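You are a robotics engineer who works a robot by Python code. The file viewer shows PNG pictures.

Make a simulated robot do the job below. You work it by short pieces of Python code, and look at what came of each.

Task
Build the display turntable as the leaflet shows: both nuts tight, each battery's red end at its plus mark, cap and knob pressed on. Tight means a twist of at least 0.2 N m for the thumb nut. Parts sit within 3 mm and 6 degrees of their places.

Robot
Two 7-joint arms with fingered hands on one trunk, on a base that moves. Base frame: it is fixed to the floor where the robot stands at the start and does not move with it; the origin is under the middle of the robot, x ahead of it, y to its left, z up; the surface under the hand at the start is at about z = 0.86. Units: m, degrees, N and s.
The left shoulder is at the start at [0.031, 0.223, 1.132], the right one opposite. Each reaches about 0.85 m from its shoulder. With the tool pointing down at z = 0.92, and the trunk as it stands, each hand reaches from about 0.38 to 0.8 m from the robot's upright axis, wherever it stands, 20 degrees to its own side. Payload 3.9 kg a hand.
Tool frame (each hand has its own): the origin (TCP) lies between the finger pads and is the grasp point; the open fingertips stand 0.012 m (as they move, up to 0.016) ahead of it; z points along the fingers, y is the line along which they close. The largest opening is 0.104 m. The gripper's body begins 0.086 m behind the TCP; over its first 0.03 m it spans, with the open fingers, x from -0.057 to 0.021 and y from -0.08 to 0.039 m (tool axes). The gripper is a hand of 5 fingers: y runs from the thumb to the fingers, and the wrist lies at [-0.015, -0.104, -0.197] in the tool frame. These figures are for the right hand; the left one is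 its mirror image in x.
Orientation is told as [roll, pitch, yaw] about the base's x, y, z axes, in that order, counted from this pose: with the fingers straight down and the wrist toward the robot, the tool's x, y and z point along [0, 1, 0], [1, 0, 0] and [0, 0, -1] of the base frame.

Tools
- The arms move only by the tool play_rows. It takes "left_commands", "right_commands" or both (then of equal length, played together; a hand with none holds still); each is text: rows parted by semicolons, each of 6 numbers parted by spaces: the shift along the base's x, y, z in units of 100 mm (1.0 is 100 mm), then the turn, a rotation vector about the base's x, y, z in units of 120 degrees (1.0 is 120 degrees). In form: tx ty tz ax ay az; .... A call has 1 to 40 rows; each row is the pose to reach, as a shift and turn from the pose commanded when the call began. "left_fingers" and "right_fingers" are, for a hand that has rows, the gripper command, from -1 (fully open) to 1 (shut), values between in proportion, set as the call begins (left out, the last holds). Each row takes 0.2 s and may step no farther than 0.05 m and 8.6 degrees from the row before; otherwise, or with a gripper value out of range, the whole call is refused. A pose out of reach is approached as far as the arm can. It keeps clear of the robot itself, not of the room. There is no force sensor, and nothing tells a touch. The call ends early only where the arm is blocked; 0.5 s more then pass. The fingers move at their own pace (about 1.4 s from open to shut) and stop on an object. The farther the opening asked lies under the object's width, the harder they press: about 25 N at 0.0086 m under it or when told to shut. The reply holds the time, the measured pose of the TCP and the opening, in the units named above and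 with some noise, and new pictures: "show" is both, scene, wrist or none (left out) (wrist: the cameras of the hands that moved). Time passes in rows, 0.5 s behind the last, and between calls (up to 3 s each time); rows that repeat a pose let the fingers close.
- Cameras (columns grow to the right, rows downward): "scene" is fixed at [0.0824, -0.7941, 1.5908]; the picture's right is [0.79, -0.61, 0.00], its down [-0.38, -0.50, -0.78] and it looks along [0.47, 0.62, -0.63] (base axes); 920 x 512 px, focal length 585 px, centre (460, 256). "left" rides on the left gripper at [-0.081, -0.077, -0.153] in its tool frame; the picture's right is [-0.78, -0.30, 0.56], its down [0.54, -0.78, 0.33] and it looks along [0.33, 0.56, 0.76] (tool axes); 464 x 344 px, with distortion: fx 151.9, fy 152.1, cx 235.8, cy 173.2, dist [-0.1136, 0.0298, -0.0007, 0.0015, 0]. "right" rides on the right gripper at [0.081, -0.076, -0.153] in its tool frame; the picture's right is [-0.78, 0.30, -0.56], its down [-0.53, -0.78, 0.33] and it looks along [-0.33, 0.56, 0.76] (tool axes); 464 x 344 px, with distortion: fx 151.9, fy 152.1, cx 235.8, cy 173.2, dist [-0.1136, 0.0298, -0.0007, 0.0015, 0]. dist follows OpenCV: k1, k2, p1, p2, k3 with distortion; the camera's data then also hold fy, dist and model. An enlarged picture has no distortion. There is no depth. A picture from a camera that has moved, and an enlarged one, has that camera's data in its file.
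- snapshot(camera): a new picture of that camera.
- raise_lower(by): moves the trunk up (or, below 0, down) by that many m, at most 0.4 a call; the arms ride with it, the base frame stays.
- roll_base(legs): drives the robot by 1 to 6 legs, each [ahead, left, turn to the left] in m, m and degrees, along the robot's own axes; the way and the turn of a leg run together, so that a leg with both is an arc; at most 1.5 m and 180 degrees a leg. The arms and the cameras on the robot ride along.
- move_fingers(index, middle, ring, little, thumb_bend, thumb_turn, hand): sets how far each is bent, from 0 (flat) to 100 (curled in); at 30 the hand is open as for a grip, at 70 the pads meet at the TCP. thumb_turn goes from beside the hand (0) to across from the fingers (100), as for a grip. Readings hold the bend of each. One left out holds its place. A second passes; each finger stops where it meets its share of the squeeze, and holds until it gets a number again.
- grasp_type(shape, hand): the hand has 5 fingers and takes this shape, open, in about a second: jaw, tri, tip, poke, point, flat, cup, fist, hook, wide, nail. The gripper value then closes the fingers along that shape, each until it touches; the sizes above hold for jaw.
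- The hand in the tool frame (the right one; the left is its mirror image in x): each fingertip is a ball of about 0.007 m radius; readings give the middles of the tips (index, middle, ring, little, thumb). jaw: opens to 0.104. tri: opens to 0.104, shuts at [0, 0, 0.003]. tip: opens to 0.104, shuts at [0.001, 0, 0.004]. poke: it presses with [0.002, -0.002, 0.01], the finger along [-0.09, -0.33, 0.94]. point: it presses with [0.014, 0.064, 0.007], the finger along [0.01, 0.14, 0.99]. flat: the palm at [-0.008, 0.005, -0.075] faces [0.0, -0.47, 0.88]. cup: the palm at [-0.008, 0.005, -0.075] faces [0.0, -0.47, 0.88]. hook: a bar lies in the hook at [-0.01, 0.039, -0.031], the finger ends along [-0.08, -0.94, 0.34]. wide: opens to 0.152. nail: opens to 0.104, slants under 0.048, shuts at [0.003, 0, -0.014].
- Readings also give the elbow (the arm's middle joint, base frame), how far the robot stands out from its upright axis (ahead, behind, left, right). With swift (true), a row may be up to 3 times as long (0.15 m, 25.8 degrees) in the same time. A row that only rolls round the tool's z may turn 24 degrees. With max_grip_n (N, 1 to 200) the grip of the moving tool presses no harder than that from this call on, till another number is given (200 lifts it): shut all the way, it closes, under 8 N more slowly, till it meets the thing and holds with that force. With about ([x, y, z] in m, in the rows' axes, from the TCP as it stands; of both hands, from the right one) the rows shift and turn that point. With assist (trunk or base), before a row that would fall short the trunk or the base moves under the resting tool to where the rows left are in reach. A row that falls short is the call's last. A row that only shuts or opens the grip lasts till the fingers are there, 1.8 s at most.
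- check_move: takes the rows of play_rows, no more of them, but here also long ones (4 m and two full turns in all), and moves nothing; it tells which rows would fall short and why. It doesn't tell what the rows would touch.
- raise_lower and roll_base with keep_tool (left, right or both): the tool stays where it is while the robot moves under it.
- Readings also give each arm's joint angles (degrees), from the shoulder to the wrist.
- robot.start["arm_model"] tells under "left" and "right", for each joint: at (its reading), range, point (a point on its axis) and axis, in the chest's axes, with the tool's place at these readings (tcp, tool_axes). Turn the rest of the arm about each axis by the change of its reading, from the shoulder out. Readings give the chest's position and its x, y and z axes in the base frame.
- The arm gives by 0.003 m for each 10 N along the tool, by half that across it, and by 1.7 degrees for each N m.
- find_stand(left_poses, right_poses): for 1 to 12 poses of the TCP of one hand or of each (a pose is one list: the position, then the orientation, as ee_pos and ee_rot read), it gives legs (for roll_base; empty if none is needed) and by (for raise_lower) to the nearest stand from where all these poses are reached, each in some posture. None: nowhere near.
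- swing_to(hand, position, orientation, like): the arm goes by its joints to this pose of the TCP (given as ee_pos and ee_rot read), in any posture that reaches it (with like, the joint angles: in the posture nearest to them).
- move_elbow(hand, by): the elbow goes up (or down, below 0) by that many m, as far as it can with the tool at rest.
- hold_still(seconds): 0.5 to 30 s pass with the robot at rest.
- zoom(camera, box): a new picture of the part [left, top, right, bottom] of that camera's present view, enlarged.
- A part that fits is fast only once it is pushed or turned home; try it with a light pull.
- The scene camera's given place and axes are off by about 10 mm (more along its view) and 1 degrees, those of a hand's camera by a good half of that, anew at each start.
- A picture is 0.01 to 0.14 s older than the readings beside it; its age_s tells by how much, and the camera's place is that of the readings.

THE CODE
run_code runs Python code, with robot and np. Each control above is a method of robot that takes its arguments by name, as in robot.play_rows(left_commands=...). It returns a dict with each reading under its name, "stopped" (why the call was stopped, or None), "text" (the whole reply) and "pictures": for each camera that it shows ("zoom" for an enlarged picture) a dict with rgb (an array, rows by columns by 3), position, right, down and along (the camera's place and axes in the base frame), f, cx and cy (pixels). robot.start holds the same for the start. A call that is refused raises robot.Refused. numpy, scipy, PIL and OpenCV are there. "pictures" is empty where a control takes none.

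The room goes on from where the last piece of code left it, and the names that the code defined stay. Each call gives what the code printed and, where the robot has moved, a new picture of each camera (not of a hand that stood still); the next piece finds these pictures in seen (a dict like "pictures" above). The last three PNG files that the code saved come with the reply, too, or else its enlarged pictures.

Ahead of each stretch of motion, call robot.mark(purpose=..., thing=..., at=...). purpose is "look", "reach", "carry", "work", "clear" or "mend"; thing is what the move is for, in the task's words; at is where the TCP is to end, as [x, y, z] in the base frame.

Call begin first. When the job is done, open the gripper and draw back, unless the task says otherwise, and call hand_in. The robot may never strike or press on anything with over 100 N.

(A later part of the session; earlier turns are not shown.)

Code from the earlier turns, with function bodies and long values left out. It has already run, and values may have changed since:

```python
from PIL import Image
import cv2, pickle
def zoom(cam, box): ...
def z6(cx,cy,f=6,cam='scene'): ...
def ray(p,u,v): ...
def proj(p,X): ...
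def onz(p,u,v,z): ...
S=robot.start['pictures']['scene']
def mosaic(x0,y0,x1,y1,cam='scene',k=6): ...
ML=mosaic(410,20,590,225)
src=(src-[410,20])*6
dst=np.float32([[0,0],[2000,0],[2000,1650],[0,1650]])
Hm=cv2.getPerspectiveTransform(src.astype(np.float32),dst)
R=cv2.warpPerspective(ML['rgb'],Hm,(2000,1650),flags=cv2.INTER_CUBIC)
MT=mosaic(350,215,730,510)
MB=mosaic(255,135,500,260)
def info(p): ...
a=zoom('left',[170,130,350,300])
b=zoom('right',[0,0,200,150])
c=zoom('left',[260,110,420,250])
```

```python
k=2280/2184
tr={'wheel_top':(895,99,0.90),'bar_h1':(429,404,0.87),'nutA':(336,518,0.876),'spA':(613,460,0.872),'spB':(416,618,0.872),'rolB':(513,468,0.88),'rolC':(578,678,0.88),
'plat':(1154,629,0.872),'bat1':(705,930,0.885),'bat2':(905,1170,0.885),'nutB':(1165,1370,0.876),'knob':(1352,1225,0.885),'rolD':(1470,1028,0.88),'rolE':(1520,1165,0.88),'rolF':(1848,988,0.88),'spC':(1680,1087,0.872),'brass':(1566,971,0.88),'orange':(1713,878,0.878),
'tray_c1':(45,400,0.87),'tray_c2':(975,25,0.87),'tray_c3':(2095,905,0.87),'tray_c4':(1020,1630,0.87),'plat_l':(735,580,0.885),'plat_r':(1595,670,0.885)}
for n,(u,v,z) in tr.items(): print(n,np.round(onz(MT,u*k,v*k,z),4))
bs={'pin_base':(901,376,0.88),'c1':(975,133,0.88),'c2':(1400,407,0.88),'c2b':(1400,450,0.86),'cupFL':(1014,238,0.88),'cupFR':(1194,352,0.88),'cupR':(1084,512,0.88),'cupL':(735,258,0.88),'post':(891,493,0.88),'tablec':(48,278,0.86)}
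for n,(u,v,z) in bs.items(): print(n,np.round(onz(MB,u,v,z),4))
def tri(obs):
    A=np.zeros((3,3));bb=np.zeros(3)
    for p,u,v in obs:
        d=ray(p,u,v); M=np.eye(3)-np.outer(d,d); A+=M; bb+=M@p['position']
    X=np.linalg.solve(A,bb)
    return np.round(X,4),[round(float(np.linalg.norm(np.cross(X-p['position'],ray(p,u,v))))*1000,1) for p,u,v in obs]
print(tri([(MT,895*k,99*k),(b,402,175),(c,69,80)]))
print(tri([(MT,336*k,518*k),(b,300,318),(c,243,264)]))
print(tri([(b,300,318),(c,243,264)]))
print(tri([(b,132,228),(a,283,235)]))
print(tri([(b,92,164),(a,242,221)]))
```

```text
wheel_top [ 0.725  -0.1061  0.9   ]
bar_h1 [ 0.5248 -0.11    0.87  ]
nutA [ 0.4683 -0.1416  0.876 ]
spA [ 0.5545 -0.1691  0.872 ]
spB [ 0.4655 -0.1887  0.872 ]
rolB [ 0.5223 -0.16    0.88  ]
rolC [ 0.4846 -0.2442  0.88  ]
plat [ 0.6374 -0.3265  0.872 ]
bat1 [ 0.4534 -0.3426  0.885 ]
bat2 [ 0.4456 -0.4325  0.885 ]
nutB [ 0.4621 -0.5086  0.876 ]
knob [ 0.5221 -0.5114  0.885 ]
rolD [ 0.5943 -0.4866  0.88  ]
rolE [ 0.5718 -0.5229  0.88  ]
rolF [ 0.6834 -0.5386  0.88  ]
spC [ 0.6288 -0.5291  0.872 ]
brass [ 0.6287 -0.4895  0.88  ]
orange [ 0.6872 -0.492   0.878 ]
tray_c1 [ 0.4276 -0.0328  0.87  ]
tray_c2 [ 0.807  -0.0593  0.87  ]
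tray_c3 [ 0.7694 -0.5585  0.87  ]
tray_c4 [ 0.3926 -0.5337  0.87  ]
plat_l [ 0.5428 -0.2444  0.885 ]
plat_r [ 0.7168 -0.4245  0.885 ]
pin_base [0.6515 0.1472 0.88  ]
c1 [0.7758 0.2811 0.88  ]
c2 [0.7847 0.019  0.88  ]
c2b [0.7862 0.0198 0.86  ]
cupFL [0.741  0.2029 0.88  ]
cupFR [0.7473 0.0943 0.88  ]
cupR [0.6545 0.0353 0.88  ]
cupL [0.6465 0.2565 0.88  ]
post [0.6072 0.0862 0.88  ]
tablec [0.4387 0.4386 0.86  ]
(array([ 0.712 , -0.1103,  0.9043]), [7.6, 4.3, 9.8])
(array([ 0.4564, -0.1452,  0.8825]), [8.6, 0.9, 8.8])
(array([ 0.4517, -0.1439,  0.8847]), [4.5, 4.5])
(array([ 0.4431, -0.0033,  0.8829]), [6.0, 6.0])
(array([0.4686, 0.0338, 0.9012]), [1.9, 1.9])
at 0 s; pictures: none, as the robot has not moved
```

```python
from scipy.spatial.transform import Rotation as Rot, Slerp
R0=np.array([[0,1,0],[1,0,0],[0,0,-1.]])
def RM(rpy): return Rot.from_euler('xyz',rpy,degrees=True).as_matrix()@R0
def RPY(R): return Rot.from_matrix(R@R0.T).as_euler('xyz',degrees=True)
CMD={h:(np.array(robot.start[h+'_ee_pos'],float),RM([0,0,0])) for h in('left','right')}
def row(h,p,R):
    p0,Rr=CMD[h]
    return ' '.join('%.5f'%x for x in list((np.array(p)-p0)/0.1)+list(Rot.from_matrix(R@Rr.T).as_rotvec(degrees=True)/120))
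def chk(h,poses):
    r=robot.check_move(**{h+'_commands':';'.join(row(h,p,RM(o)) for p,o in poses)})
    return r['text']
print(chk('right',[([0.68,-0.54,0.88],[0,0,-20])]))
print(chk('right',[([0.74,0.2,0.93],[0,0,35])]))
print(chk('right',[([0.645,0.255,0.93],[0,0,35])]))
print(chk('right',[([0.645,0.145,0.97],[0,0,20])]))
print(chk('right',[([0.47,0.22,0.90],[0,0,0])]))
print(chk('right',[([0.45,-0.43,0.88],[0,0,0])]))
print(chk('left',[([0.63,-0.2,0.89],[0,0,-70])]))
print(robot.find_stand(right_poses=[[0.68,-0.54,0.88,0,0,-20],[0.74,0.2,0.93,0,0,35],[0.645,0.255,0.93,0,0,35],[0.47,0.22,0.9,0,0,0],[0.45,-0.43,0.88,0,0,0]])['text'])
```

```text
right hand would fall short: row 1 (row 1: joint 1 at its end (1 is at the shoulder); short by 0.029 m and 1.0 degrees; another posture of the arm reaches the last pose; with assist the robot looks for a place from which the rows are in reach)
right fingertips at the last pose, as now bent (base frame): [[0.735, -0.552, 0.878], [0.73, -0.568, 0.877], [0.725, -0.584, 0.881], [0.718, -0.598, 0.9], [0.623, -0.518, 0.879]]
right hand would fall short: row 1 (row 1: joint 1, 2 at its end (1 is at the shoulder); short by 0.348 m and 18.0 degrees; no clear posture reaches the last pose from here; it does with the base 0.2 m ahead and 0.0 to the left; with assist the robot looks for a place from which the rows are in reach)
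right fingertips at the last pose, as now bent (base frame): [[0.783, 0.24, 0.928], [0.793, 0.227, 0.927], [0.803, 0.213, 0.931], [0.81, 0.2, 0.95], [0.69, 0.168, 0.929]]
right hand would fall short: row 1 (row 1: joint 1, 2 at its end (1 is at the shoulder); short by 0.354 m and 18.0 degrees; no clear posture reaches the last pose from here; it does with the base 0.2 m ahead and 0.0 to the left; with assist the robot looks for a place from which the rows are in reach)
right fingertips at the last pose, as now bent (base frame): [[0.688, 0.295, 0.928], [0.698, 0.282, 0.927], [0.708, 0.268, 0.931], [0.715, 0.255, 0.95], [0.595, 0.223, 0.929]]
right hand would fall short: row 1 (row 1: joint 1, 2 at its end (1 is at the shoulder); short by 0.257 m and 8.0 degrees; the last pose is in reach with the trunk moved by 0.1 m; with assist the robot looks for a place from which the rows are in reach)
right fingertips at the last pose, as now bent (base frame): [[0.696, 0.173, 0.968], [0.703, 0.157, 0.967], [0.709, 0.141, 0.971], [0.712, 0.126, 0.99], [0.588, 0.127, 0.969]]
right hand would fall short: row 1 (row 1: joint 1, 2 at its end (1 is at the shoulder); short by 0.311 m and 0.0 degrees; another posture of the arm reaches the last pose; with assist the robot looks for a place from which the rows are in reach)
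right fingertips at the last pose, as now bent (base frame): [[0.527, 0.228, 0.898], [0.528, 0.211, 0.897], [0.528, 0.194, 0.901], [0.526, 0.179, 0.92], [0.41, 0.222, 0.899]]
every row is in reach
right fingertips at the last pose, as now bent (base frame): [[0.507, -0.422, 0.878], [0.508, -0.439, 0.877], [0.508, -0.456, 0.881], [0.506, -0.471, 0.9], [0.39, -0.428, 0.879]]
left hand would fall short: row 1 (row 1: joint 2 at its end (1 is at the shoulder); short by 0.03 m and 7.0 degrees; the last pose is in reach with the trunk moved by -0.1 m; with assist the robot looks for a place from which the rows are in reach)
left fingertips at the last pose, as now bent (base frame): [[0.645, -0.255, 0.887], [0.661, -0.25, 0.886], [0.677, -0.245, 0.89], [0.69, -0.237, 0.909], [0.61, -0.143, 0.888]]
legs: [[0.075, 0.0, 0.0], [0.0, 0.0, 30.0]]
by: -0.1
at 0 s; pictures: scene
```

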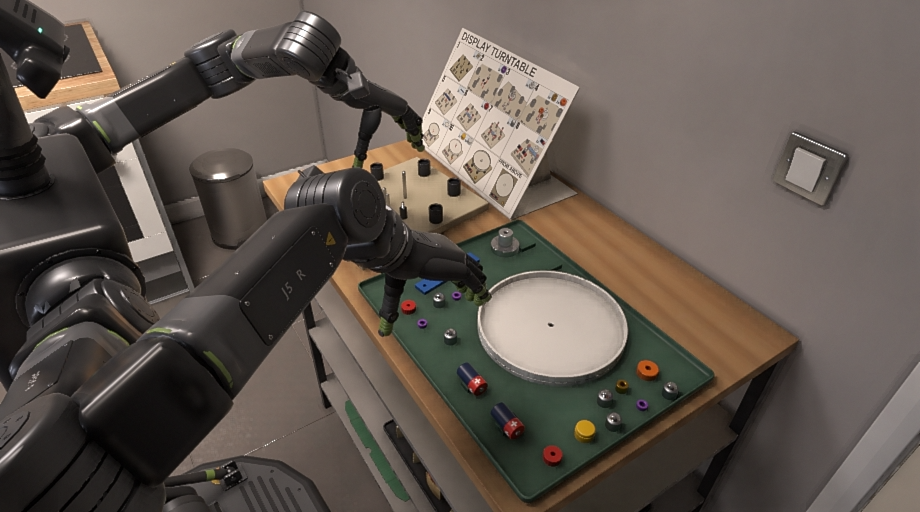

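```python
a2=zoom('right',[0,130,260,330]); Image.fromarray(a2['rgb']).resize((928,696),Image.BICUBIC).save('a.png'); print(info(a2))
b2=zoom('left',[240,200,464,344]); Image.fromarray(b2['rgb']).resize((928,696),Image.BICUBIC).save('b.png'); print(info(b2))
c2=zoom('scene',[130,290,530,512]); Image.fromarray(c2['rgb']).save('c.png'); print(info(c2))
```

```text
{'position': [0.2838, -0.2706, 1.2394], 'right': [0.2956, -0.7768, 0.556], 'down': [-0.777, -0.5341, -0.3331], 'along': [0.5558, -0.3336, -0.7614], 'f': 236.9, 'cx': 411.7, 'cy': 72.5, 'age_s': 0.02, 'rgb': (348, 464, 3)}
{'position': [0.427, -0.1101, 1.2569], 'right': [-0.2961, -0.776, -0.5567], 'down': [-0.7771, 0.5347, -0.3319], 'along': [0.5553, 0.3344, -0.7614], 'f': 288.5, 'cx': -8.0, 'cy': -32.5, 'age_s': 0.021, 'rgb': (348, 464, 3)}
{'position': [0.0824, -0.7941, 1.5908], 'right': [0.7933, -0.6089, 0.0], 'down': [-0.3809, -0.4962, -0.7802], 'along': [0.475, 0.6189, -0.6256], 'f': 1345.1, 'cx': 759.0, 'cy': -76.8, 'age_s': 0.082, 'rgb': (512, 920, 3)}
at 0 s; pictures: a.png, b.png, c.png
```

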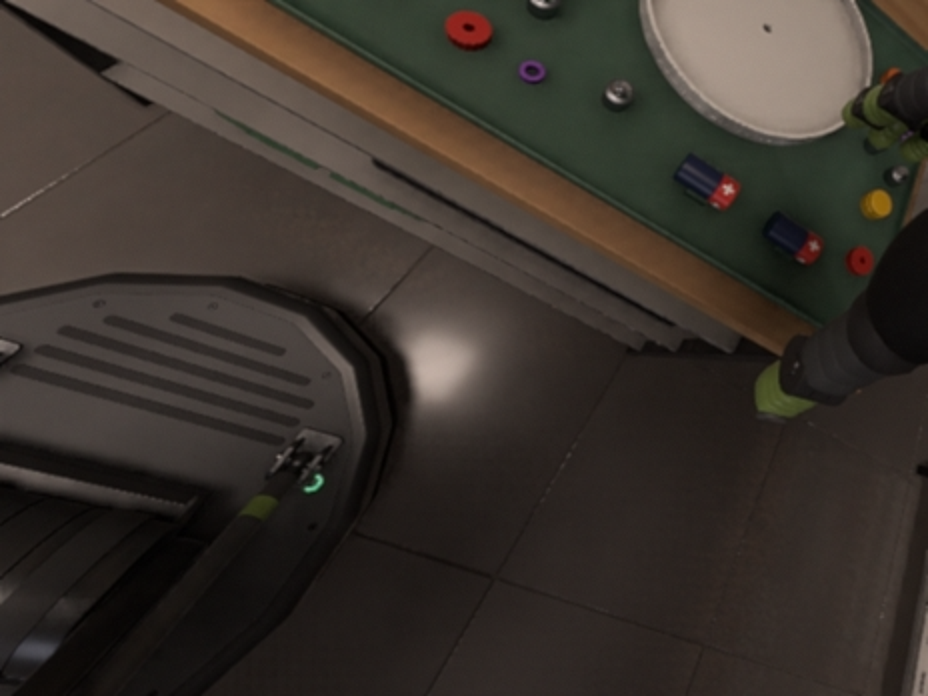

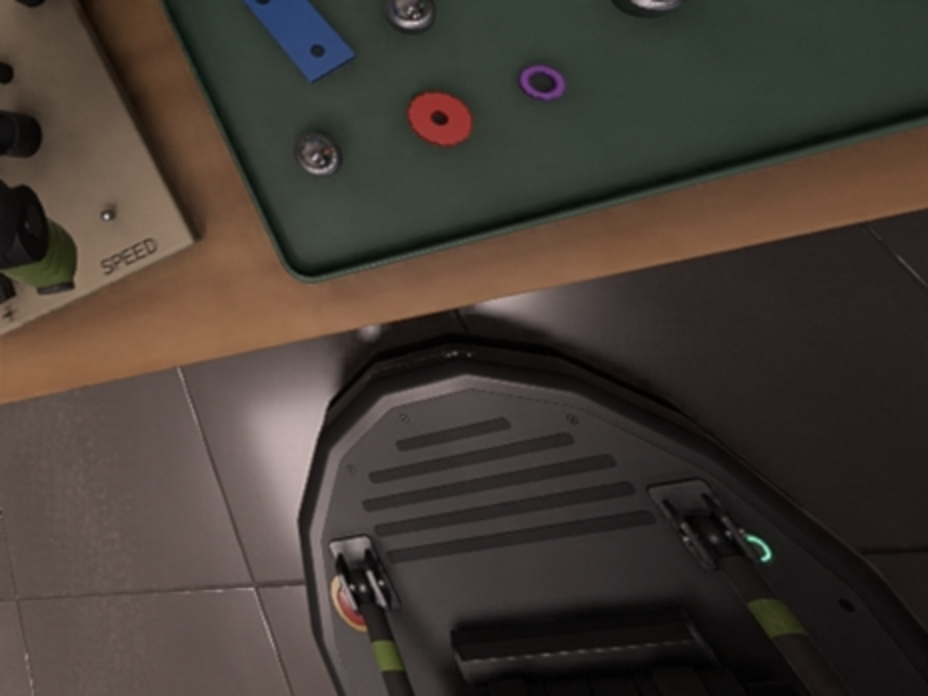

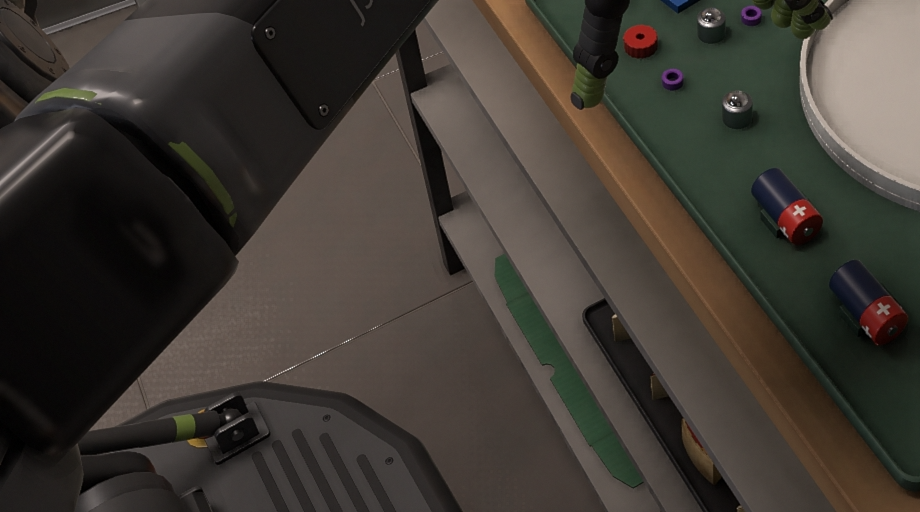

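```python
print('base pts', tri([(c2,327,418),(a2,213/2,307/2),(b2,403/2,418/2)]), tri([(c2,389,461),(a2,326/2,375/2),(b2,572/2,419/2)]))
print(tri([(c2,327,418),(a2,100/2,303/2),(b2,351/2,468/2)]), tri([(c2,389,461),(a2,213/2,307/2),(b2,403/2,418/2)]))
for z in (0.2,0.3):
    print([np.round(onz(b2,u/2,v/2,z),3) for u,v in [(460,340),(560,350),(370,355),(700,420),(320,430)]])
print('leg foot',onz(c2,452,273,0), 'edge',onz(c2,490,5,0.86),onz(c2,850,500,0.86))
AM=robot.start['arm_model']
def rod(a,th):
    a=np.asarray(a,float);a=a/np.linalg.norm(a)
    K=np.array([[0,-a[2],a[1]],[a[2],0,-a[0]],[-a[1],a[0],0]])
    return np.eye(3)+np.sin(th)*K+(1-np.cos(th))*K@K
def fk(h,q,chest):
    m=AM[h]; Rr=np.array(chest[1]); t=np.array(chest[0],float)
    axs=[];pts=[]
    for i in range(7):
        a=np.array(m['axis'][i]);p=np.array(m['point'][i])
        axs.append(Rr@a);pts.append(Rr@p+t)
        Q=rod(a,np.radians(q[i]-m['at'][i]))
        t=t+Rr@(p-Q@p);Rr=Rr@Q
    return Rr@np.array(m['tcp'])+t, Rr@np.array(m['tool_axes']).T, np.array(axs),np.array(pts)
def chest_of(r): return (np.array(r['chest position']),np.array(r['chest axes']).T)
CH=chest_of(robot.start)
for h in('left','right'):
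    p,Rr,_,pts=fk(h,robot.start[h+'_joint angles'],CH); print(p,RPY(Rr),pts[3])
def ik(h,p,R,q0,chest,it=60,mid=0.0):
    rg=np.array(AM[h]['range']);q=np.array(q0,float)
    for _ in range(it):
        pp,RR,ax,pts=fk(h,q,chest)
        e=np.r_[p-pp,0.2*Rot.from_matrix(R@RR.T).as_rotvec()]
        J=np.r_[np.cross(ax,pp-pts).T,0.2*ax.T]
        Ji=J.T@np.linalg.inv(J@J.T+1e-4*np.eye(6))
        dq=Ji@e
        if mid:
            c=rg.mean(1);w=(rg[:,1]-rg[:,0])/2
            g=-((q-c)/w)**7/w*100
            dq+=mid*(np.eye(7)-np.linalg.pinv(J)@J)@g
        n=np.abs(dq).max()
        if n>0.25:dq*=0.25/n
        q=np.clip(q+np.degrees(dq),rg[:,0],rg[:,1])
        if not mid and np.linalg.norm(e)<1e-4:break
    pp,RR,ax,pts=fk(h,q,chest)
    return q,np.linalg.norm(np.r_[p-pp,0.2*Rot.from_matrix(R@RR.T).as_rotvec()]),pts
```

```text
base pts (array([0.2197, 0.0197, 0.3748]), [39.2, 29.6, 17.9]) (array([ 0.2195, -0.1283,  0.4934]), [24.8, 31.7, 22.9])
(array([0.1944, 0.1103, 0.2863]), [2.7, 7.9, 10.0]) (array([0.2251, 0.0288, 0.2812]), [3.6, 8.4, 11.4])
[array([ 0.257, -0.06 ,  0.2  ]), array([ 0.224, -0.148,  0.2  ]), array([0.267, 0.047, 0.2  ]), array([ 0.143, -0.219,  0.2  ]), array([0.208, 0.153, 0.2  ])]
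[array([ 0.273, -0.064,  0.3  ]), array([ 0.243, -0.144,  0.3  ]), array([0.282, 0.032, 0.3  ]), array([ 0.17 , -0.209,  0.3  ]), array([0.229, 0.128, 0.3  ])]
leg foot [0.45660141 0.41332842 0.        ] edge [ 0.40074617 -0.02263773  0.86      ] [ 0.36046297 -0.51634562  0.86      ]
[ 0.50188803 -0.02685766  1.10592587] [0.00539608 0.03844993 0.08899333] [0.34834539 0.26929445 1.20165493]
[ 0.36007296 -0.34982951  1.0878924 ] [-0.04060867 -0.04858531 -0.02247973] [-0.00634181 -0.51674901  1.27392724]
at 0 s; pictures: none, as the robot has not moved
```

```python
import time,itertools
def Rz(d): return Rot.from_euler('z',d,degrees=True).as_matrix()
def stand(x,y,hd,dz):
    return (Rz(hd)@(CH[0]-[0,-0.003,0])+[x,y,dz],Rz(hd)@CH[1])
for h in('left','right'):
    m=AM[h]; 
    # check that the shoulder and wrist axes meet
    def meet(i,j):
        a,b_=np.array(m['axis'][i]),np.array(m['axis'][j]);n=np.cross(a,b_);return abs((np.array(m['point'][i])-m['point'][j])@n)/np.linalg.norm(n)
    print(h,[round(meet(i,i+1),4) for i in range(6)],round(meet(0,2),4),round(meet(4,6),4))
def margin(h,q):
    rg=np.array(AM[h]['range']); mm=np.minimum(q-rg[:,0],rg[:,1]-q); mm[3]=min(q[3]-25,rg[3,1]-q[3]); return mm.min(),int(mm.argmin())+1
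seedR=np.array([105.4,11.4,72.7,91.7,-64.6,-101.5,-73.9])
for s in ([105,11,72,91,-64,-101,-74],[105,11,-72,91,64,-101,74],[105,11,72,91,-64,101,-74]):
    p,Rr,_,pts=fk('right',s,CH);print(np.round(p,3),np.round(RPY(Rr)),np.round(pts[3],3))
```

```text
left [np.float64(0.0), np.float64(0.0), np.float64(0.02), np.float64(0.02), np.float64(0.0), np.float64(0.0)] 0.0 0.0
right [np.float64(0.0001), np.float64(0.0), np.float64(0.02), np.float64(0.02), np.float64(0.0), np.float64(0.0001)] 0.0 0.0001
[ 0.389 -0.604  1.085] [  3.   1. -21.] [ 0.342 -0.304  1.198]
[0.505 0.032 1.108] [ 1. -0. -0.] [ 0.349 -0.267  1.2  ]
[ 0.148 -0.49   1.43 ] [118. -51.  48.] [ 0.342 -0.304  1.198]
at 0 s; pictures: none, as the robot has not moved
```

```python
def unit(v): v=np.asarray(v,float); return v/np.linalg.norm(v)
def cross_pt(m,i,j):
    A=np.zeros((3,3));bb=np.zeros(3)
    for n in(i,j):
        a=unit(m['axis'][n]);M=np.eye(3)-np.outer(a,a);A+=M;bb+=M@m['point'][n]
    return np.linalg.solve(A,bb)
KM={}
for h in('left','right'):
    m=AM[h];Sh=cross_pt(m,0,1);W=cross_pt(m,5,6)
    Rt=Rot.from_matrix(np.array(m['tool_axes']).T).as_matrix()
    q4=np.linspace(15,144,400);a4=unit(m['axis'][3]);p4=np.array(m['point'][3])
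    Ws=np.array([rod(a4,np.radians(q-m['at'][3]))@(W-p4)+p4-Sh for q in q4])
    KM[h]=dict(S=Sh,W=W,Rt=Rt,wt=Rt.T@(W-m['tcp']),q4=q4,d=np.linalg.norm(Ws,axis=1),ax=[unit(a) for a in m['axis']],at=np.array(m['at']),rg=np.array(m['range']),p4=p4)
    print(h,KM[h]['wt'],KM[h]['d'][[0,-1]])
def dec3(Rs,a1,a2,a3):
    # Rs (n,3,3) = R(a1,t1)R(a2,t2)R(a3,t3); a2 normal to a1 and a3
    v=Rs@a3; n=np.cross(a2,a3)
    A=a1@a3;B=a1@n; ph=np.arctan2(B,A); cc=np.clip((v@a1)/np.hypot(A,B),-1,1)
    out=[]
    for s in(1,-1):
        t2=ph+s*np.arccos(cc)
        w=np.cos(t2)[:,None]*a3+np.sin(t2)[:,None]*n
        wp=w-np.outer(w@a1,a1);vp=v-np.outer(v@a1,a1)
        t1=np.arctan2(np.cross(wp,vp)@a1,(wp*vp).sum(1))
        R12=(Rot.from_rotvec(t1[:,None]*a1)*Rot.from_rotvec(t2[:,None]*a2)).as_matrix()
        R3=R12.transpose(0,2,1)@Rs; u=R3@a2
        t3=np.arctan2(np.cross(a2,u)@a3,u@a2)
        out.append(np.degrees(np.stack([t1,t2,t3],1)))
    return out
PS=np.radians(np.arange(0,360,4.))
def ikall(h,p,R,chest):
    K=KM[h];Rc=chest[1];w=Rc.T@(np.array(p)+R@K['wt']-chest[0])-K['S'];d=np.linalg.norm(w)
    if d>K['d'][0] or d<K['d'][-1]: return None
    q4=np.interp(d,K['d'][::-1],K['q4'][::-1]);R4=rod(K['ax'][3],np.radians(q4-K['at'][3]))
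    w0=R4@(K['W']-K['p4'])+K['p4']-K['S']
    ax=np.cross(w0,w);Ra=rod(ax,np.arctan2(np.linalg.norm(ax),w0@w))
    Rs=Rot.from_rotvec(PS[:,None]*(w/d)).as_matrix()@Ra
    Rw=(Rs@R4).transpose(0,2,1)@(Rc.T@R@K['Rt'].T)
    El=(Rs@(K['p4']-K['S'])+K['S'])@Rc.T+chest[0]
    Q=[];E=[]
    for s in dec3(Rs,*K['ax'][:3]):
        for t in dec3(Rw,*K['ax'][4:]):
            q=np.c_[s,np.full(len(s),q4-K['at'][3]),t]+K['at'];mid=K['rg'].mean(1)
            Q.append((q-mid+180)%360-180+mid);E.append(El)
    Q=np.vstack(Q);E=np.vstack(E)
    M=np.minimum(Q-K['rg'][:,0],K['rg'][:,1]-Q);M[:,3]=np.minimum(Q[:,3]-20,M[:,3])
    return Q,M.min(1),E
def best(h,p,o,chest,f=lambda Q:(Q[:,1]<85)&(Q[:,5]<0)):
    r=ikall(h,np.array(p),RM(o) if len(np.shape(o))==1 else o,chest)
    if r is None: return -99,None,None
    Q,M,E=r;M=np.where(f(Q),M,-98);i=M.argmax();return round(M[i],1),np.round(Q[i]),np.round(E[i],2)
print(best('left',[0.5017,-0.0292,1.1066],[0,0,0],CH))
T={'rolF':[.675,-.54,.88],'orange':[.68,-.49,.875],'nutB':[.455,-.51,.875],'bat2':[.44,-.43,.88],'spB':[.455,-.19,.87],'rolA':[.46,-.08,.88],'wheel':[.712,-.11,.9],'cupFL':[.73,.2,.94],'cupL':[.635,.255,.94],'pin':[.64,.145,.98],'batL':[.47,.23,.9],'knob':[.47,.035,.91],'postL':[.6,.2,.94]}
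for st in [(0,0,0,0),(0.07,0,0,0),(0.07,0,20,0),(0.07,0,30,0),(0.07,0,30,-0.1),(0.07,0.1,0,0),(0.07,0.1,0,0.1),(0.07,0.05,15,0.07),(0.07,0,30,0.1)]:
    ch=stand(*st);print(st)
    for n,p in T.items():
        ys=np.arange(-90,121,15);ms=[best('right',p,[0,0,y],ch)[0] for y in ys]
        print('  %7s'%n,' '.join('%3d'%m if m>0 else '  .' for m in ms))
```

```text
7  43  36
     rolA  10  16  23  27  29  26  24  24  25  29  34  40  47  48  40
    wheel   .   .   .   6  21  28  31  29  23   9   .   .   .   .   .
    cupFL   .   .   .   .   .   .   .   .   .   .   .   .   .   .   .
     cupL   .   .   .   .   .   .   .   .   .   .   .   .   .   .   .
      pin   .   .   .   .   .   .   4   9  12  11   .   .   .   .   .
     batL   .   .   .   .   .   .   2   7  11  14  16  15  13   8   .
     knob   9  12  15  19  24  29  35  36  36  38  42  48  46  43  38
    postL   .   .   .   .   .   .   .   3   7   8   5   .   .   .   .
(0.07, 0, 0, 0)
     rolF  22  33  40  43  44  40  33  22   0   .   .   .   .   .   .
   orange  28  36  43  49  50  48  43  35  22   .   .   .   .   .   .
     nutB  18  21  26  25  27  30  35  41  45  45  40  34  28  22  17
     bat2  13  17  14  13  13  15  19  24  30  37  43  38  35  28  22
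      spB   0   7  16  11   7   5   4   6   9  14  19  25  31  36  40
     rolA   4   7  11  20  17  13  11  10  11  14  19  24  30  36  42
    wheel   .  19  27  33  39  44  49  51  52  46  36  23   0   .   .
    cupFL   .   .   .   .   .   .   .   .   .   .   .   .   .   .   .
     cupL   .   .   .   .   .   .   .   .   .   0   .   .   .   .   .
      pin   .   .   .   .   1   8  14  18  21  23  23  20  14   .   .
     batL   .   .   .   .   .   .   2   7  11  15  17  18  18  15  10
     knob   3   9  15  18  22  27  25  23  22  24  27  32  38  45  45
    postL   .   .   .   .   .   .   6  11  14  17  17  15  11   .   .
(0.07, 0, 20, 0)
     rolF  39  39  39  47  49  52  50  41  30  13   .   .   .   .   .
   orange  33  34  37  44  49  51  53  52  43  31  15   .   .   .   .
     nutB  22  19  17  18  20  24  30  29  26  23  19  16  12   7  14
     bat2  10   6   4   4   5   9  13  19  25  25  21  19  14  12  18
      spB   .   .   1   .   .   .   .   .   .   1   6  11  17  22  26
     rolA   5   .   .   8   3   .   .   .   .   .   3   9  14  20  25
    wheel  16  21  23  27  33  40  45  46  49  54  60  53  44  33  21
    cupFL   .   .   .   .   .  18  26  31  34  32  25  12   .   .   .
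     cupL   .   .   .   .   7  15  21  26  30  33  34  33  29  13   .
      pin   .   9  15  21  27  31  37  41  48  52  53  53  50  40  27
     batL   .   2   4   8  12  16  21  26  32  37  39  42  43  41  39
     knob   3   4   8  11  19  15  11   8   7   8  11  15  21  27  33
    postL   .   1   8  14  20  25  31  37  41  44  46  46  44  41  32
(0.07, 0, 30, 0)
     rolF  47  47  47  50  48  45  42  39  33  18   .   .   .   .   .
   orange  41  40  41  43  46  45  42  41  39  35  22   1   .   .   .
     nutB  20  17  16  18  21  25  31  26  21  18  14  10   6  10  16
     bat2   7   4   2   3   5   9  14  19  21  19  16  13   9  15  22
      spB   1   .   .   .   .   .   .   .   .   .   2   7  12  17  20
     rolA  10   2   .   0   .   .   .   .   .   .   .   2   8  13  18
    wheel  15  16  20  24  30  37  36  37  41  46  52  54  45  37  29
    cupFL   .   .   .   8  27  35  39  46  50  48  43  34  22   .   .
     cupL   .   .   .  15  22  28  34  40  45  48  50  50  46  35  21
      pin   7  11  17  20  24  29  33  39  43  45  48  54  54  47  38
     batL   1   5  11  16  19  24  28  33  32  30  31  33  37  43  50
     knob   9   1   2   5  13   8   3   0   .   0   3   7  13  18  24
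    postL   6  12  16  21  24  28  33  38  44  45  47  52  57  53  45
(0.07, 0, 30, -0.1)
     rolF  47  47  48  50  53  49  43  39  34  19   .   .   .   .   .
   orange  41  41  41  43  46  50  45  40  36  32  23   3   .   .   .
     nutB  19  17  16  17  20  25  30  27  23  19  13   8   3   6  12
     bat2   7   3   2   2   4   8  13  19  20  15  11   6   4  11  17
      spB   .   .   .   .   .   .   .   .   .   .   1   6  11  15  19
     rolA   5   .   4   0   .   .   .   .   .   .   .   2   7  12  17
    wheel   9  12  15  19  24  30  37  38  41  46  49  46  39  31  22
    cupFL   .   .   .   .  21  31  37  43  46  44  39  30  16   .   .
     cupL   .   .   .  12  20  26  33  38  43  47  48  48  42  31  15
      pin   .   6  12  16  22  26  31  37  42  47  49  50  46  38  30
     batL   4   9  13  16  20  24  29  35  32  31  31  34  38  44  50
     knob   3   5  11  16  15   9   5   2   1   2   5   9  14  20  26
    postL   .   6  12  18  22  28  31  37  43  48  50  54  52  46  37
(0.07, 0.1, 0, 0)
     rolF   .   2  14  18  15   4   .   .   .   .   .   .   .   .   .
   orange   1  19  28  31  30  25  13   .   .   .   .   .   .   .   .
     nutB  26  30  38  42  44  47  46  46  47  40  31  20   8   .   .
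     bat2  18  20  26  25  27  31  36  42  42  41  39  29  25  20  14
      spB   9  17  12   8   6   6   7  10  15  20  26  32  38  39  36
     rolA   1   7  17  13   8   6   5   6   9  14  19  25  31  37  41
    wheel  18  25  30  35  41  47  54  57  52  44  33  19   .   .   .
    cupFL   .   .   .   .   .   4  11  16  18  15   .   .   .   .   .
     cupL   .   .   .   .   .   7  12  17  20  22  22  19  13   .   .
      pin   .   2   9  15  21  27  32  36  38  40  39  37  33  19   .
     batL   .   .   2   5   9  14  19  24  29  33  35  36  35  33  29
     knob   6  11  15  23  20  16  13  12  13  16  20  26  32  38  42
    postL   .   .   3   9  14  20  24  29  32  34  35  33  30  25  15
(0.07, 0.1, 0, 0.1)
     rolF   .   .   .   2   .   .   .   .   .   .   .   .   .   .   .
   orange   .   4  16  21  20  13   .   .   .   .   .   .   .   .   .
     nutB  39  47  47  48  51  54  55  54  44  34  21   6   .   .   .
     bat2  29  34  32  32  34  37  42  48  49  52  44  37  32  27  23
      spB   9  16  20  16  14  14  15  18  22  28  33  39  45  47  41
     rolA   0   8  15  20  16  13  13  14  17  21  26  31  37  43  47
    wheel   7  26  34  40  46  53  54  52  46  38  26   7   .   .   .
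    cupFL   .   .   .   .   .   .   9  14  16   8   .   .   .   .   .
     cupL   .   .   .   .   .   6  11  16  19  21  21  18   9   .   .
      pin   .   2  10  16  22  27  32  36  38  40  39  37  32  19   .
     batL   .   .   1   5  10  14  20  25  29  33  35  35  34  31  27
     knob   1   4  12  19  25  21  18  17  18  21  25  30  37  43  49
    postL   .   .   1   8  14  19  24  28  32  33  34  32  29  23   9
(0.07, 0.05, 15, 0.07)
     rolF  28  37  42  44  42  37  29  14   .   .   .   .   .   .   .
   orange  36  44  50  52  51  48  41  31  17   .   .   .   .   .   .
     nutB  31  32  31  31  34  38  39  36  34  30  28  25  23  19  13
     bat2  22  18  16  16  18  22  26  32  33  31  29  26  22  19  18
      spB   2   6   7   4   1   0   1   4   7  12  17  23  28  32  36
     rolA   1   .   4  10   6   3   1   1   3   7  11  17  22  27  32
    wheel  21  25  29  32  39  46  51  53  56  61  53  43  32  18   .
    cupFL   .   .   .   .   8  21  27  32  34  33  25  11   .   .   .
     cupL   .   .   .   2  11  18  23  28  32  34  35  34  31  17   .
      pin   7  13  19  24  28  34  39  44  51  53  54  53  50  41  28
     batL   .   4   8  11  14  18  23  29  35  36  37  41  44  43  40
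     knob   2   .   2  11  19  14  10   9   8  10  14  18  24  30  36
    postL   .   7  12  17  22  27  33  39  43  46  47  47  45  41  33
(0.07, 0, 30, 0.1)
     rolF  47  46  46  48  49  51  46  37  24   3   .   .   .   .   .
   orange  40  40  41  44  48  50  50  48  39  26   8   .   .   .   .
     nutB  27  24  24  25  28  32  35  31  28  25  22  18  15  12  18
     bat2  14  11  10  10  13  16  21  26  28  26  23  19  16  17  24
      spB   6   6   4   0   .   .   .   .   2   6  11  15  20  24  27
     rolA  12   6   4   8   4   1   .   .   .   2   6  10  15  20  25
    wheel  21  23  26  30  36  42  41  42  45  51  57  58  50  40  30
    cupFL   .   .   .   .  22  34  42  46  47  45  39  31  17   .   .
     cupL   .   .   .  16  22  28  34  40  44  47  49  49  43  32  16
      pin  12  15  20  24  26  30  36  42  44  45  49  54  61  53  44
     batL   .   3   8  14  19  23  27  31  37  35  36  38  42  48  51
     knob  10   2   .   2  10  13   9   6   5   6   9  13  18  23  29
    postL  10  16  19  23  27  31  34  40  47  47  50  54  59  54  45
at 0 s; pictures: none, as the robot has not moved
```

```python
SZ={'scene':(920,512),'left':(464,344),'right':(464,344)}
DIST=np.array([-0.1136,0.0298,-0.0007,0.0015,0])
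CAL={c_:np.zeros(6) for c_ in SZ}   # correction in the camera frame: shift, rotvec
def campose(V):
    Rr=V['R'];cal=CAL[V['cam']]+V['d']
    return V['C']+Rr@cal[:3], Rr@Rot.from_rotvec(cal[3:]).as_matrix()
def nrm(V,X):
    C,Rr=campose(V);Y=(np.asarray(X,float)-C)@Rr
    return Y[...,:2]/Y[...,2:3]
def vray(V,n):
    C,Rr=campose(V);d=Rr@np.r_[n,1.];return C,unit(d)
def rawpix(cam,n):
    x,y=n
    if cam=='scene': return 460+584.8*x,256+584.8*y
    r2=x*x+y*y;k1,k2,p1,p2,_=DIST;s=1+k1*r2+k2*r2*r2
    return 235.8+151.9*(x*s+2*p1*x*y+p2*(r2+2*x*x)),173.2+152.1*(y*s+p1*(r2+2*y*y)+2*p2*x*y)
VIEWS=[]
def orth(p):
    U,_,Vt=np.linalg.svd(np.array([p['right'],p['down'],p['along']]).T);return U@Vt
def intile(t,n,mg=0):
    u=t['cx']+t['f']*n[...,0];v=t['cy']+t['f']*n[...,1];H,W=t['rgb'].shape[:2]
    return np.minimum(np.minimum(u,W-1-u),np.minimum(v,H-1-v))
def addtile(V,X,rad=0.02,kz=6):
    cam=V['cam'];W,H=SZ[cam];C,Rr=campose(V);dep=(np.array(X)-C)@Rr[:,2]
    if dep<0.03:return
    n=nrm(V,X)
    for t in V['tiles']:
        if intile(t,n)>rad/dep*t['f']*np.sqrt(1+n@n) and t['kz']>=kz:return
    if np.linalg.norm(n)>2.0:return
    u,v=rawpix(cam,n)
    if not(0<u<W and 0<v<H):return
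    w,h_=W/kz/2,H/kz/2;u=np.clip(u,w,W-w);v=np.clip(v,h_,H-h_)
    t=dict(zoom(cam,[u-w,v-h_,u+w,v+h_]));t['kz']=kz;V['tiles'].append(t)
def view(cam,pts,name='',rad=0.02,keep=True):
    p=robot.snapshot(camera=cam)['pictures'][cam]
    V=dict(cam=cam,C=np.array(p['position'],float),R=orth(p),d=np.zeros(6),tiles=[],raw=p['rgb'],name=name,obs={})
    for X in pts: addtile(V,X,rad)
    if keep:VIEWS.append(V)
    return V
def patch(V,X,half=0.03,N=400):
    C,Rr=campose(V);X=np.array(X,float);al=unit(X-C);rt=unit(np.cross(al,[0,0,1.]));dn=np.cross(al,rt)
    f=N/2/half*np.linalg.norm(X-C)
    uu,vv=np.meshgrid(np.arange(N)+.5-N/2,np.arange(N)+.5-N/2)
    D=(uu[...,None]*rt/f+vv[...,None]*dn/f+al)@Rr;n=D[...,:2]/D[...,2:]
    out=np.zeros((N,N,3),np.uint8);ok=np.zeros((N,N),bool);n0=nrm(V,X)
    for t in sorted(V['tiles'],key=lambda t:(intile(t,n0)>0,t['kz'],intile(t,n0))):
        m=intile(t,n)>1
        if m.any():
            im=cv2.remap(t['rgb'],(t['cx']-.5+t['f']*n[...,0]).astype(np.float32),(t['cy']-.5+t['f']*n[...,1]).astype(np.float32),cv2.INTER_CUBIC)
            out[m]=im[m];ok|=m
    return dict(rgb=out,ok=ok,position=C,right=rt,down=dn,along=al,f=f,cx=N/2-.5,cy=N/2-.5,V=V,Rr=Rr)
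def pn(P,u,v):
    d=ray(P,u,v)@P['Rr'];return d[:2]/d[2]
def sheet(ims,name,cols=None,labels=None):
    ims=[i['rgb'] if isinstance(i,dict) else i for i in ims];cols=cols or len(ims)
    H=max(i.shape[0] for i in ims);W=max(i.shape[1] for i in ims);rows=-(-len(ims)//cols)
    o=np.zeros((rows*H,cols*W,3),np.uint8)
    for j,i in enumerate(ims):
        y,x=j//cols*H,j%cols*W;o[y:y+i.shape[0],x:x+i.shape[1]]=i
        if labels:cv2.putText(o,labels[j],(x+3,y+14),0,0.45,(255,255,0),1,cv2.LINE_AA)
    Image.fromarray(o).save(name)
L={n:onz(MT,u*k,v*k,z+0.004) for n,(u,v,z) in tr.items() if not n.startswith(('tray','plat_'))}
for n in L: L[n]=L[n]+[-0.004,0,0]
L['rolA']=onz(c,173,286,0.885);L['cap']=onz(c,174,141,0.88);L['bar_h4']=onz(c,102,143,0.875);L['bar_h2']=onz(c,139,192,0.875);L['bar_h3']=onz(c,132,171,0.875)
pc=np.array([0.641,0.145,0.915]);BA_=-3.3
def bp(x,y,z): return np.r_[(pc+Rz(BA_)@[x,y,0])[:2],z]
for n,a_ in zip(['cupFL','cupL','cupNL','cupNR','cupR','cupFR'],[30,90,150,210,270,330]): L[n]=bp(0.11*np.cos(np.radians(a_+6.6)),0.11*np.sin(np.radians(a_+6.6)),0.915)
L['pin']=bp(0,0,0.955);L['postR']=bp(-0.04,-0.063,0.925);L['postL']=bp(-0.05,0.06,0.925);L['pinR']=bp(-0.05,-0.013,0.925);L['pinL']=bp(-0.04,0.013,0.925);L['speed']=np.array([0.469,0.034,0.9])
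t0=time.time()
V0={c_:view(c_,list(L.values()),'start',0.025) for c_ in SZ}
print(time.time()-t0,{c_:len(V0[c_]['tiles']) for c_ in SZ})
names=['nutA','spB','wheel_top','plat','cupR','cupFR','rolC','bar_h1']
sheet([patch(V0[c_],L[n],0.03,200) for c_ in SZ for n in names],'a.png',len(names),[n for c_ in SZ for n in names])
```

```text
20.52885603904724 {'scene': 14, 'left': 13, 'right': 16}
at 0 s; pictures: a.png
```

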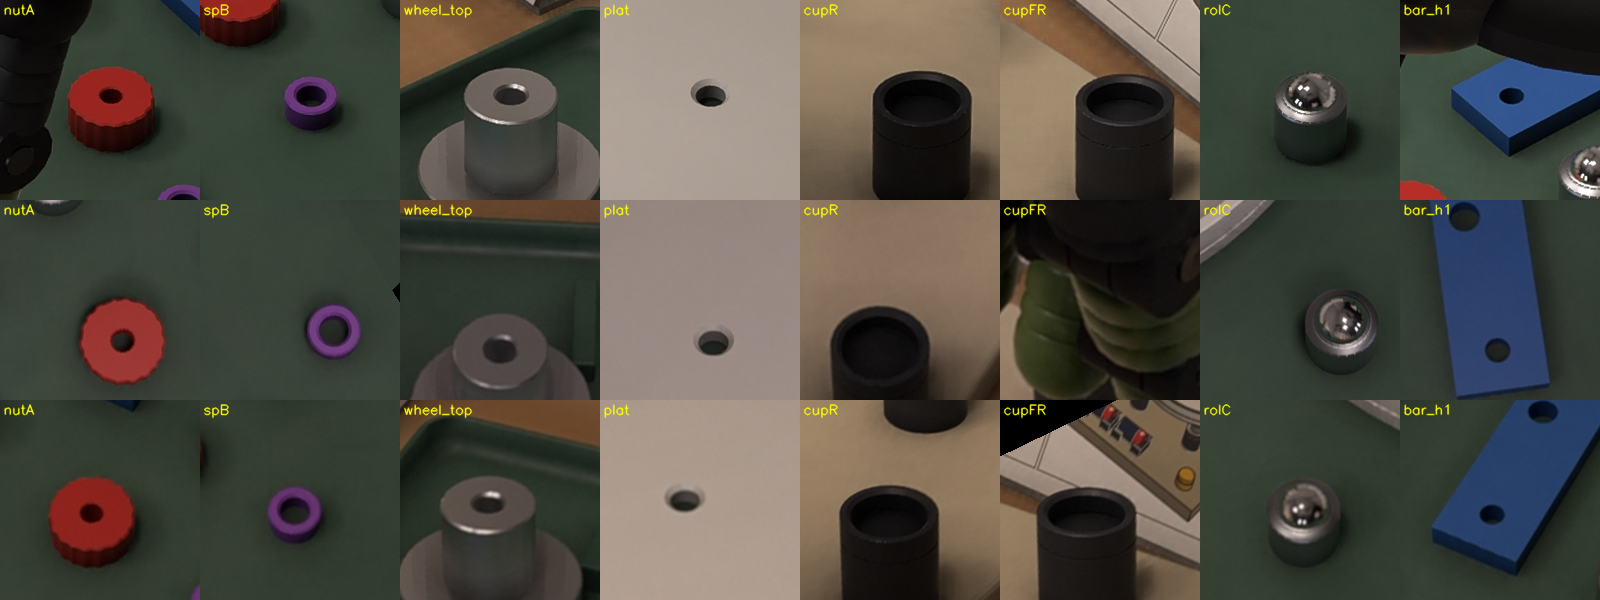

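```python
names=['nutB','spC','brass','orange','rolE','knob','cupR','postR']
offs={'cupR':[0.004,-0.006,-0.008],'postR':[0.003,-0.003,-0.015]}
Ps=[patch(V0['scene'],L[n]+[0.003,-0.001,-0.006]+np.array(offs.get(n,[0,0,0])),0.0225,450) for n in names]
sheet(Ps,'a.png',4,[n+' el %.1f'%np.degrees(np.arcsin(-P['along'][2])) for n,P in zip(names,Ps)])
```

```text
at 0 s; pictures: a.png
```

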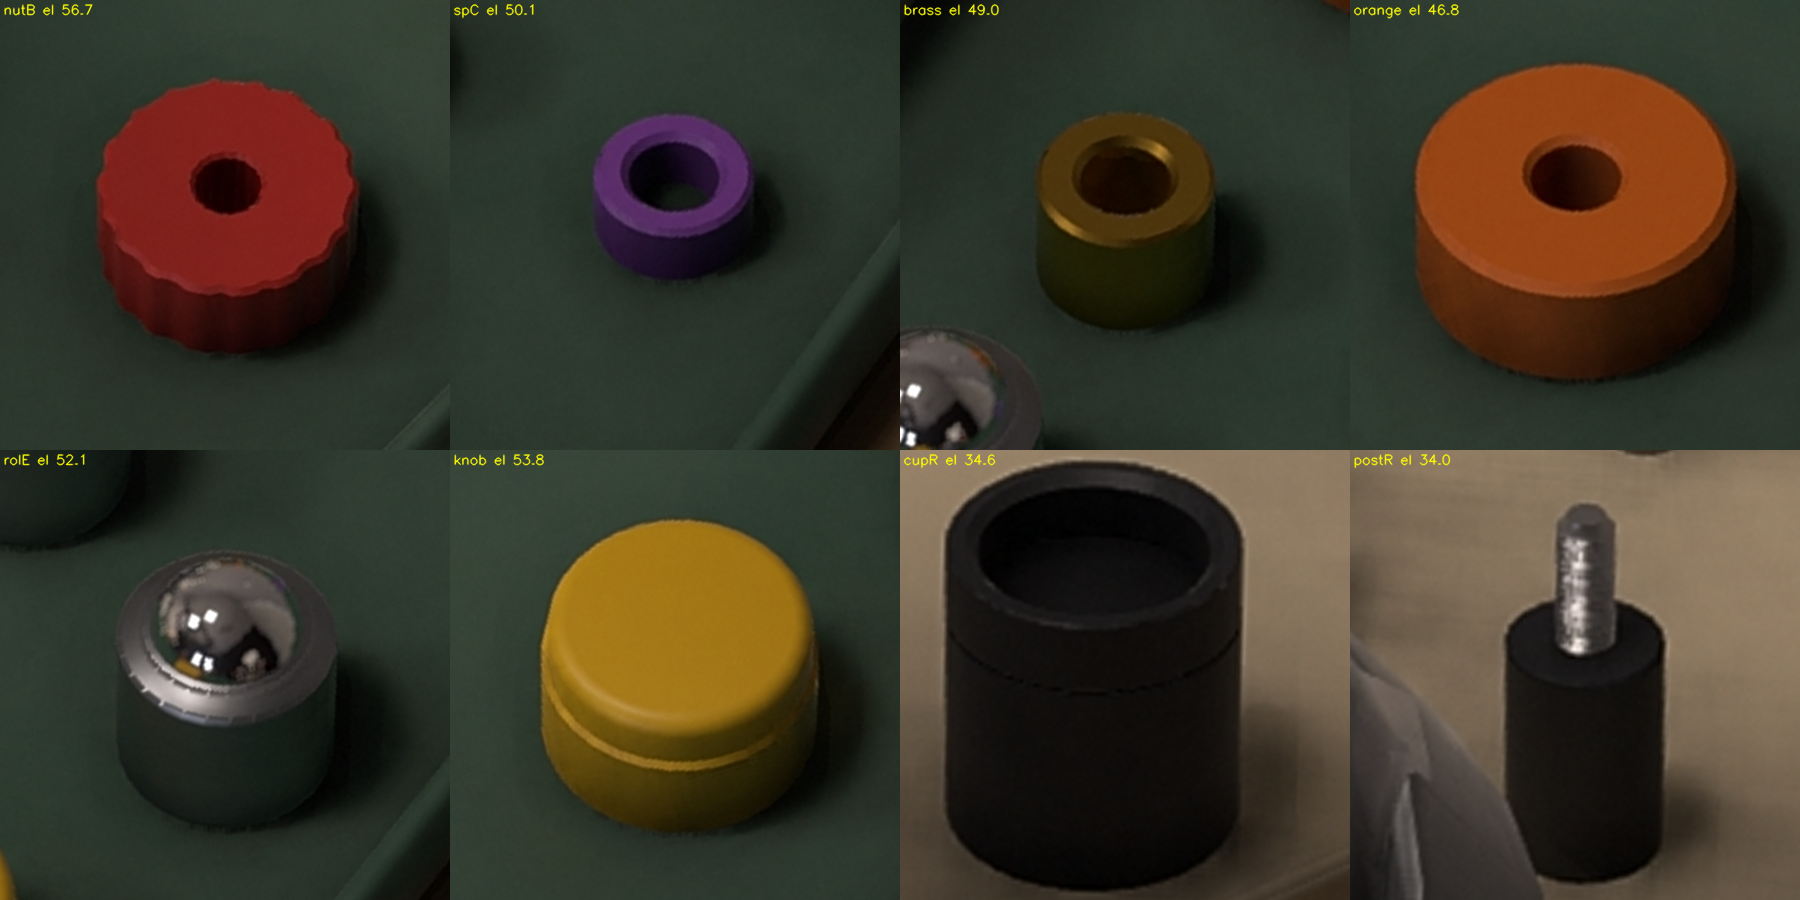

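```python
from scipy.ndimage import map_coordinates, gaussian_filter
from scipy.optimize import least_squares
# outlines in mm about the top centre: ('c',r,dz,arc) circle, ('s',r,z0,z1) upright silhouette
MOD={'nut':[('c',12.7,-0.5,'full'),('c',3.5,0,'full'),('s',12.9,-1,-10)],
'sp':[('c',7.9,-0.7,'full'),('c',4.6,-0.9,'back'),('c',4.6,-0.9,'front'),('s',8,-1,-7)],
'brass':[('c',8.9,-0.7,'full'),('c',4.6,-0.9,'full'),('s',9,-1,-13)],
'orange':[('c',15.9,-0.7,'full'),('c',4.6,-0.9,'full'),('s',16,-1,-13)],
'wheel':[('c',13.9,-0.5,'full'),('c',4.6,-0.9,'full'),('s',14,-1,-15)],
'plat':[('c',4.6,-1.4,'back'),('c',4.6,-1.4,'front')],
'cup':[('c',15,0,'back'),('c',11.6,-1.6,'back'),('s',15,0,-30),('c',15,-32,'front')],
'bar_o':[('c',3.6,0,'full')],'bar_i':[('c',4.6,0,'full')],
'rol':[('c',11,-1,'full'),('s',11,-1,-16),('c',11,-17,'front')],
'knob':[('c',13,-1,'back'),('s',14,-8,-16),('c',14,-17,'front')],
'post':[('s',8,0,-23),('c',8,0,'back'),('c',8,-24,'front')]}
def kind(n):
    if n.startswith('bar_h'): return 'bar_o' if n[-1] in'14' else 'bar_i'
    for k_ in MOD:
        if n.startswith(k_) and n!='speed':return k_
def outline(P,X,mod):
    X=np.array(X);dv=unit(np.r_[(X-P['position'])[:2],0]);sd=np.array([dv[1],-dv[0],0]);pts=[];nm=[]
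    for m in mod:
        if m[0]=='c':
            a0,a1={'full':(0,360),'back':(0,180),'front':(180,360)}[m[3]]
            a=np.radians(np.linspace(a0,a1,int(max(12,m[1]*(a1-a0)/70)),endpoint=False)+2)
            f_=lambda a:proj(P,X+1e-3*(m[1]*(np.outer(np.cos(a),sd)+np.outer(np.sin(a),dv))+[0,0,m[2]]))
            p=f_(a);t=f_(a+1e-3)-p;pts.append(p);nm.append(np.c_[t[:,1],-t[:,0]]/np.linalg.norm(t,axis=1)[:,None])
        else:
            z=np.linspace(m[2],m[3],int(max(4,abs(m[3]-m[2])*0.7)))
            for s in(1,-1):
                pts.append(proj(P,X+1e-3*(s*m[1]*sd+np.outer(z,[0,0,1]))));nm.append(np.tile([s,0.],(len(z),1)))
    return np.vstack(pts),np.vstack(nm)
def fit(V,X,mod,srch=0.008,half=0.035,res=1.5e-4):
    N=int(2*half/res);P=patch(V,X,half,N)
    if not P['ok'][N//2,N//2]:return None
    im=np.sqrt(P['rgb'].astype(float));ok=cv2.erode(P['ok'].astype(np.uint8),np.ones((13,13),np.uint8))[...,None]
    gx=gaussian_filter(im,(1.6,1.6,0),order=(0,1,0))*ok;gy=gaussian_filter(im,(1.6,1.6,0),order=(1,0,0))*ok
    p,nm=outline(P,X,mod);K=int(srch/res);sc=np.zeros((2*K+1,2*K+1))
    pad=K+200;gxp=np.pad(gx,((pad,pad),(pad,pad),(0,0)));gyp=np.pad(gy,((pad,pad),(pad,pad),(0,0)))
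    for (u,v),(a,b_) in zip(np.round(p).astype(int)+pad,nm):
        A=gxp[v-K:v+K+1,u-K:u+K+1];B=gyp[v-K:v+K+1,u-K:u+K+1]
        g=np.linalg.norm(A*a+B*b_,axis=2)-0.7*np.linalg.norm(A*b_-B*a,axis=2)
        sc+=np.tanh(g/0.25)
    sc=gaussian_filter(sc,1.0);j,i=np.unravel_index(sc.argmax(),sc.shape);s=np.array([i-K,j-K],float);q=sc.max()/len(p)
    ts=np.linspace(-4,4,33)
    for it in range(3):
        c_=(p+s)[:,None]+ts[None,:,None]*nm[:,None]
        g=np.sqrt(sum((map_coordinates(gx[...,k_],[c_[...,1],c_[...,0]],order=1)*nm[:,:1]+map_coordinates(gy[...,k_],[c_[...,1],c_[...,0]],order=1)*nm[:,1:])**2 for k_ in range(3)))
        ii=g.argmax(1);d=ts[ii];w=np.tanh(g.max(1)/0.3)*(ii>0)*(ii<32)/(1+(d/2.5)**2)
        A=nm*w[:,None];s=s+np.linalg.solve(A.T@nm+1e-3*np.eye(2),A.T@d)
    c0=proj(P,X)+s;vis=P['rgb'].copy()
    for u,v in p+s: cv2.circle(vis,(int(round(u)),int(round(v))),1,(0,255,255),-1)
    return dict(n=pn(P,*c0),q=q,vis=vis,s=s*res*1000,P=P,c=c0)
def measure(V,names,srch=0.004,qmin=0.25,show=None,sz=150,cols=10,store=True):
    ims=[];lb=[]
    for n in names:
        r=fit(V,L[n],MOD[kind(n)],srch)
        if r is None: continue
        good=r['q']>qmin
        if store:
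            V['obs'].pop(n,None)
            if good:V['obs'][n]=r['n']
        u,v=np.round(r['c']).astype(int);vi=np.pad(r['vis'],((200,200),(200,200),(0,0)))[v+200-120:v+200+180,u+200-150:u+200+150]
        ims.append(cv2.resize(vi,(sz,sz),interpolation=cv2.INTER_AREA));lb.append('%s %.2f%s'%(n,r['q'],'' if good else ' X'))
    if show:sheet(ims,show,min(cols,len(ims)),lb)
    return ims,lb
for n,z in dict(nutA=.881,nutB=.881,spA=.877,spB=.877,spC=.877).items(): pass
LN=[n for n in L if kind(n)]
for n in ('postR','postL'): L[n][2]=0.905
for c_,fn in zip(SZ,'abc'): measure(V0[c_],LN,0.012,show=fn+'.png')
```

```text
at 0 s; pictures: a.png, b.png, c.png
```

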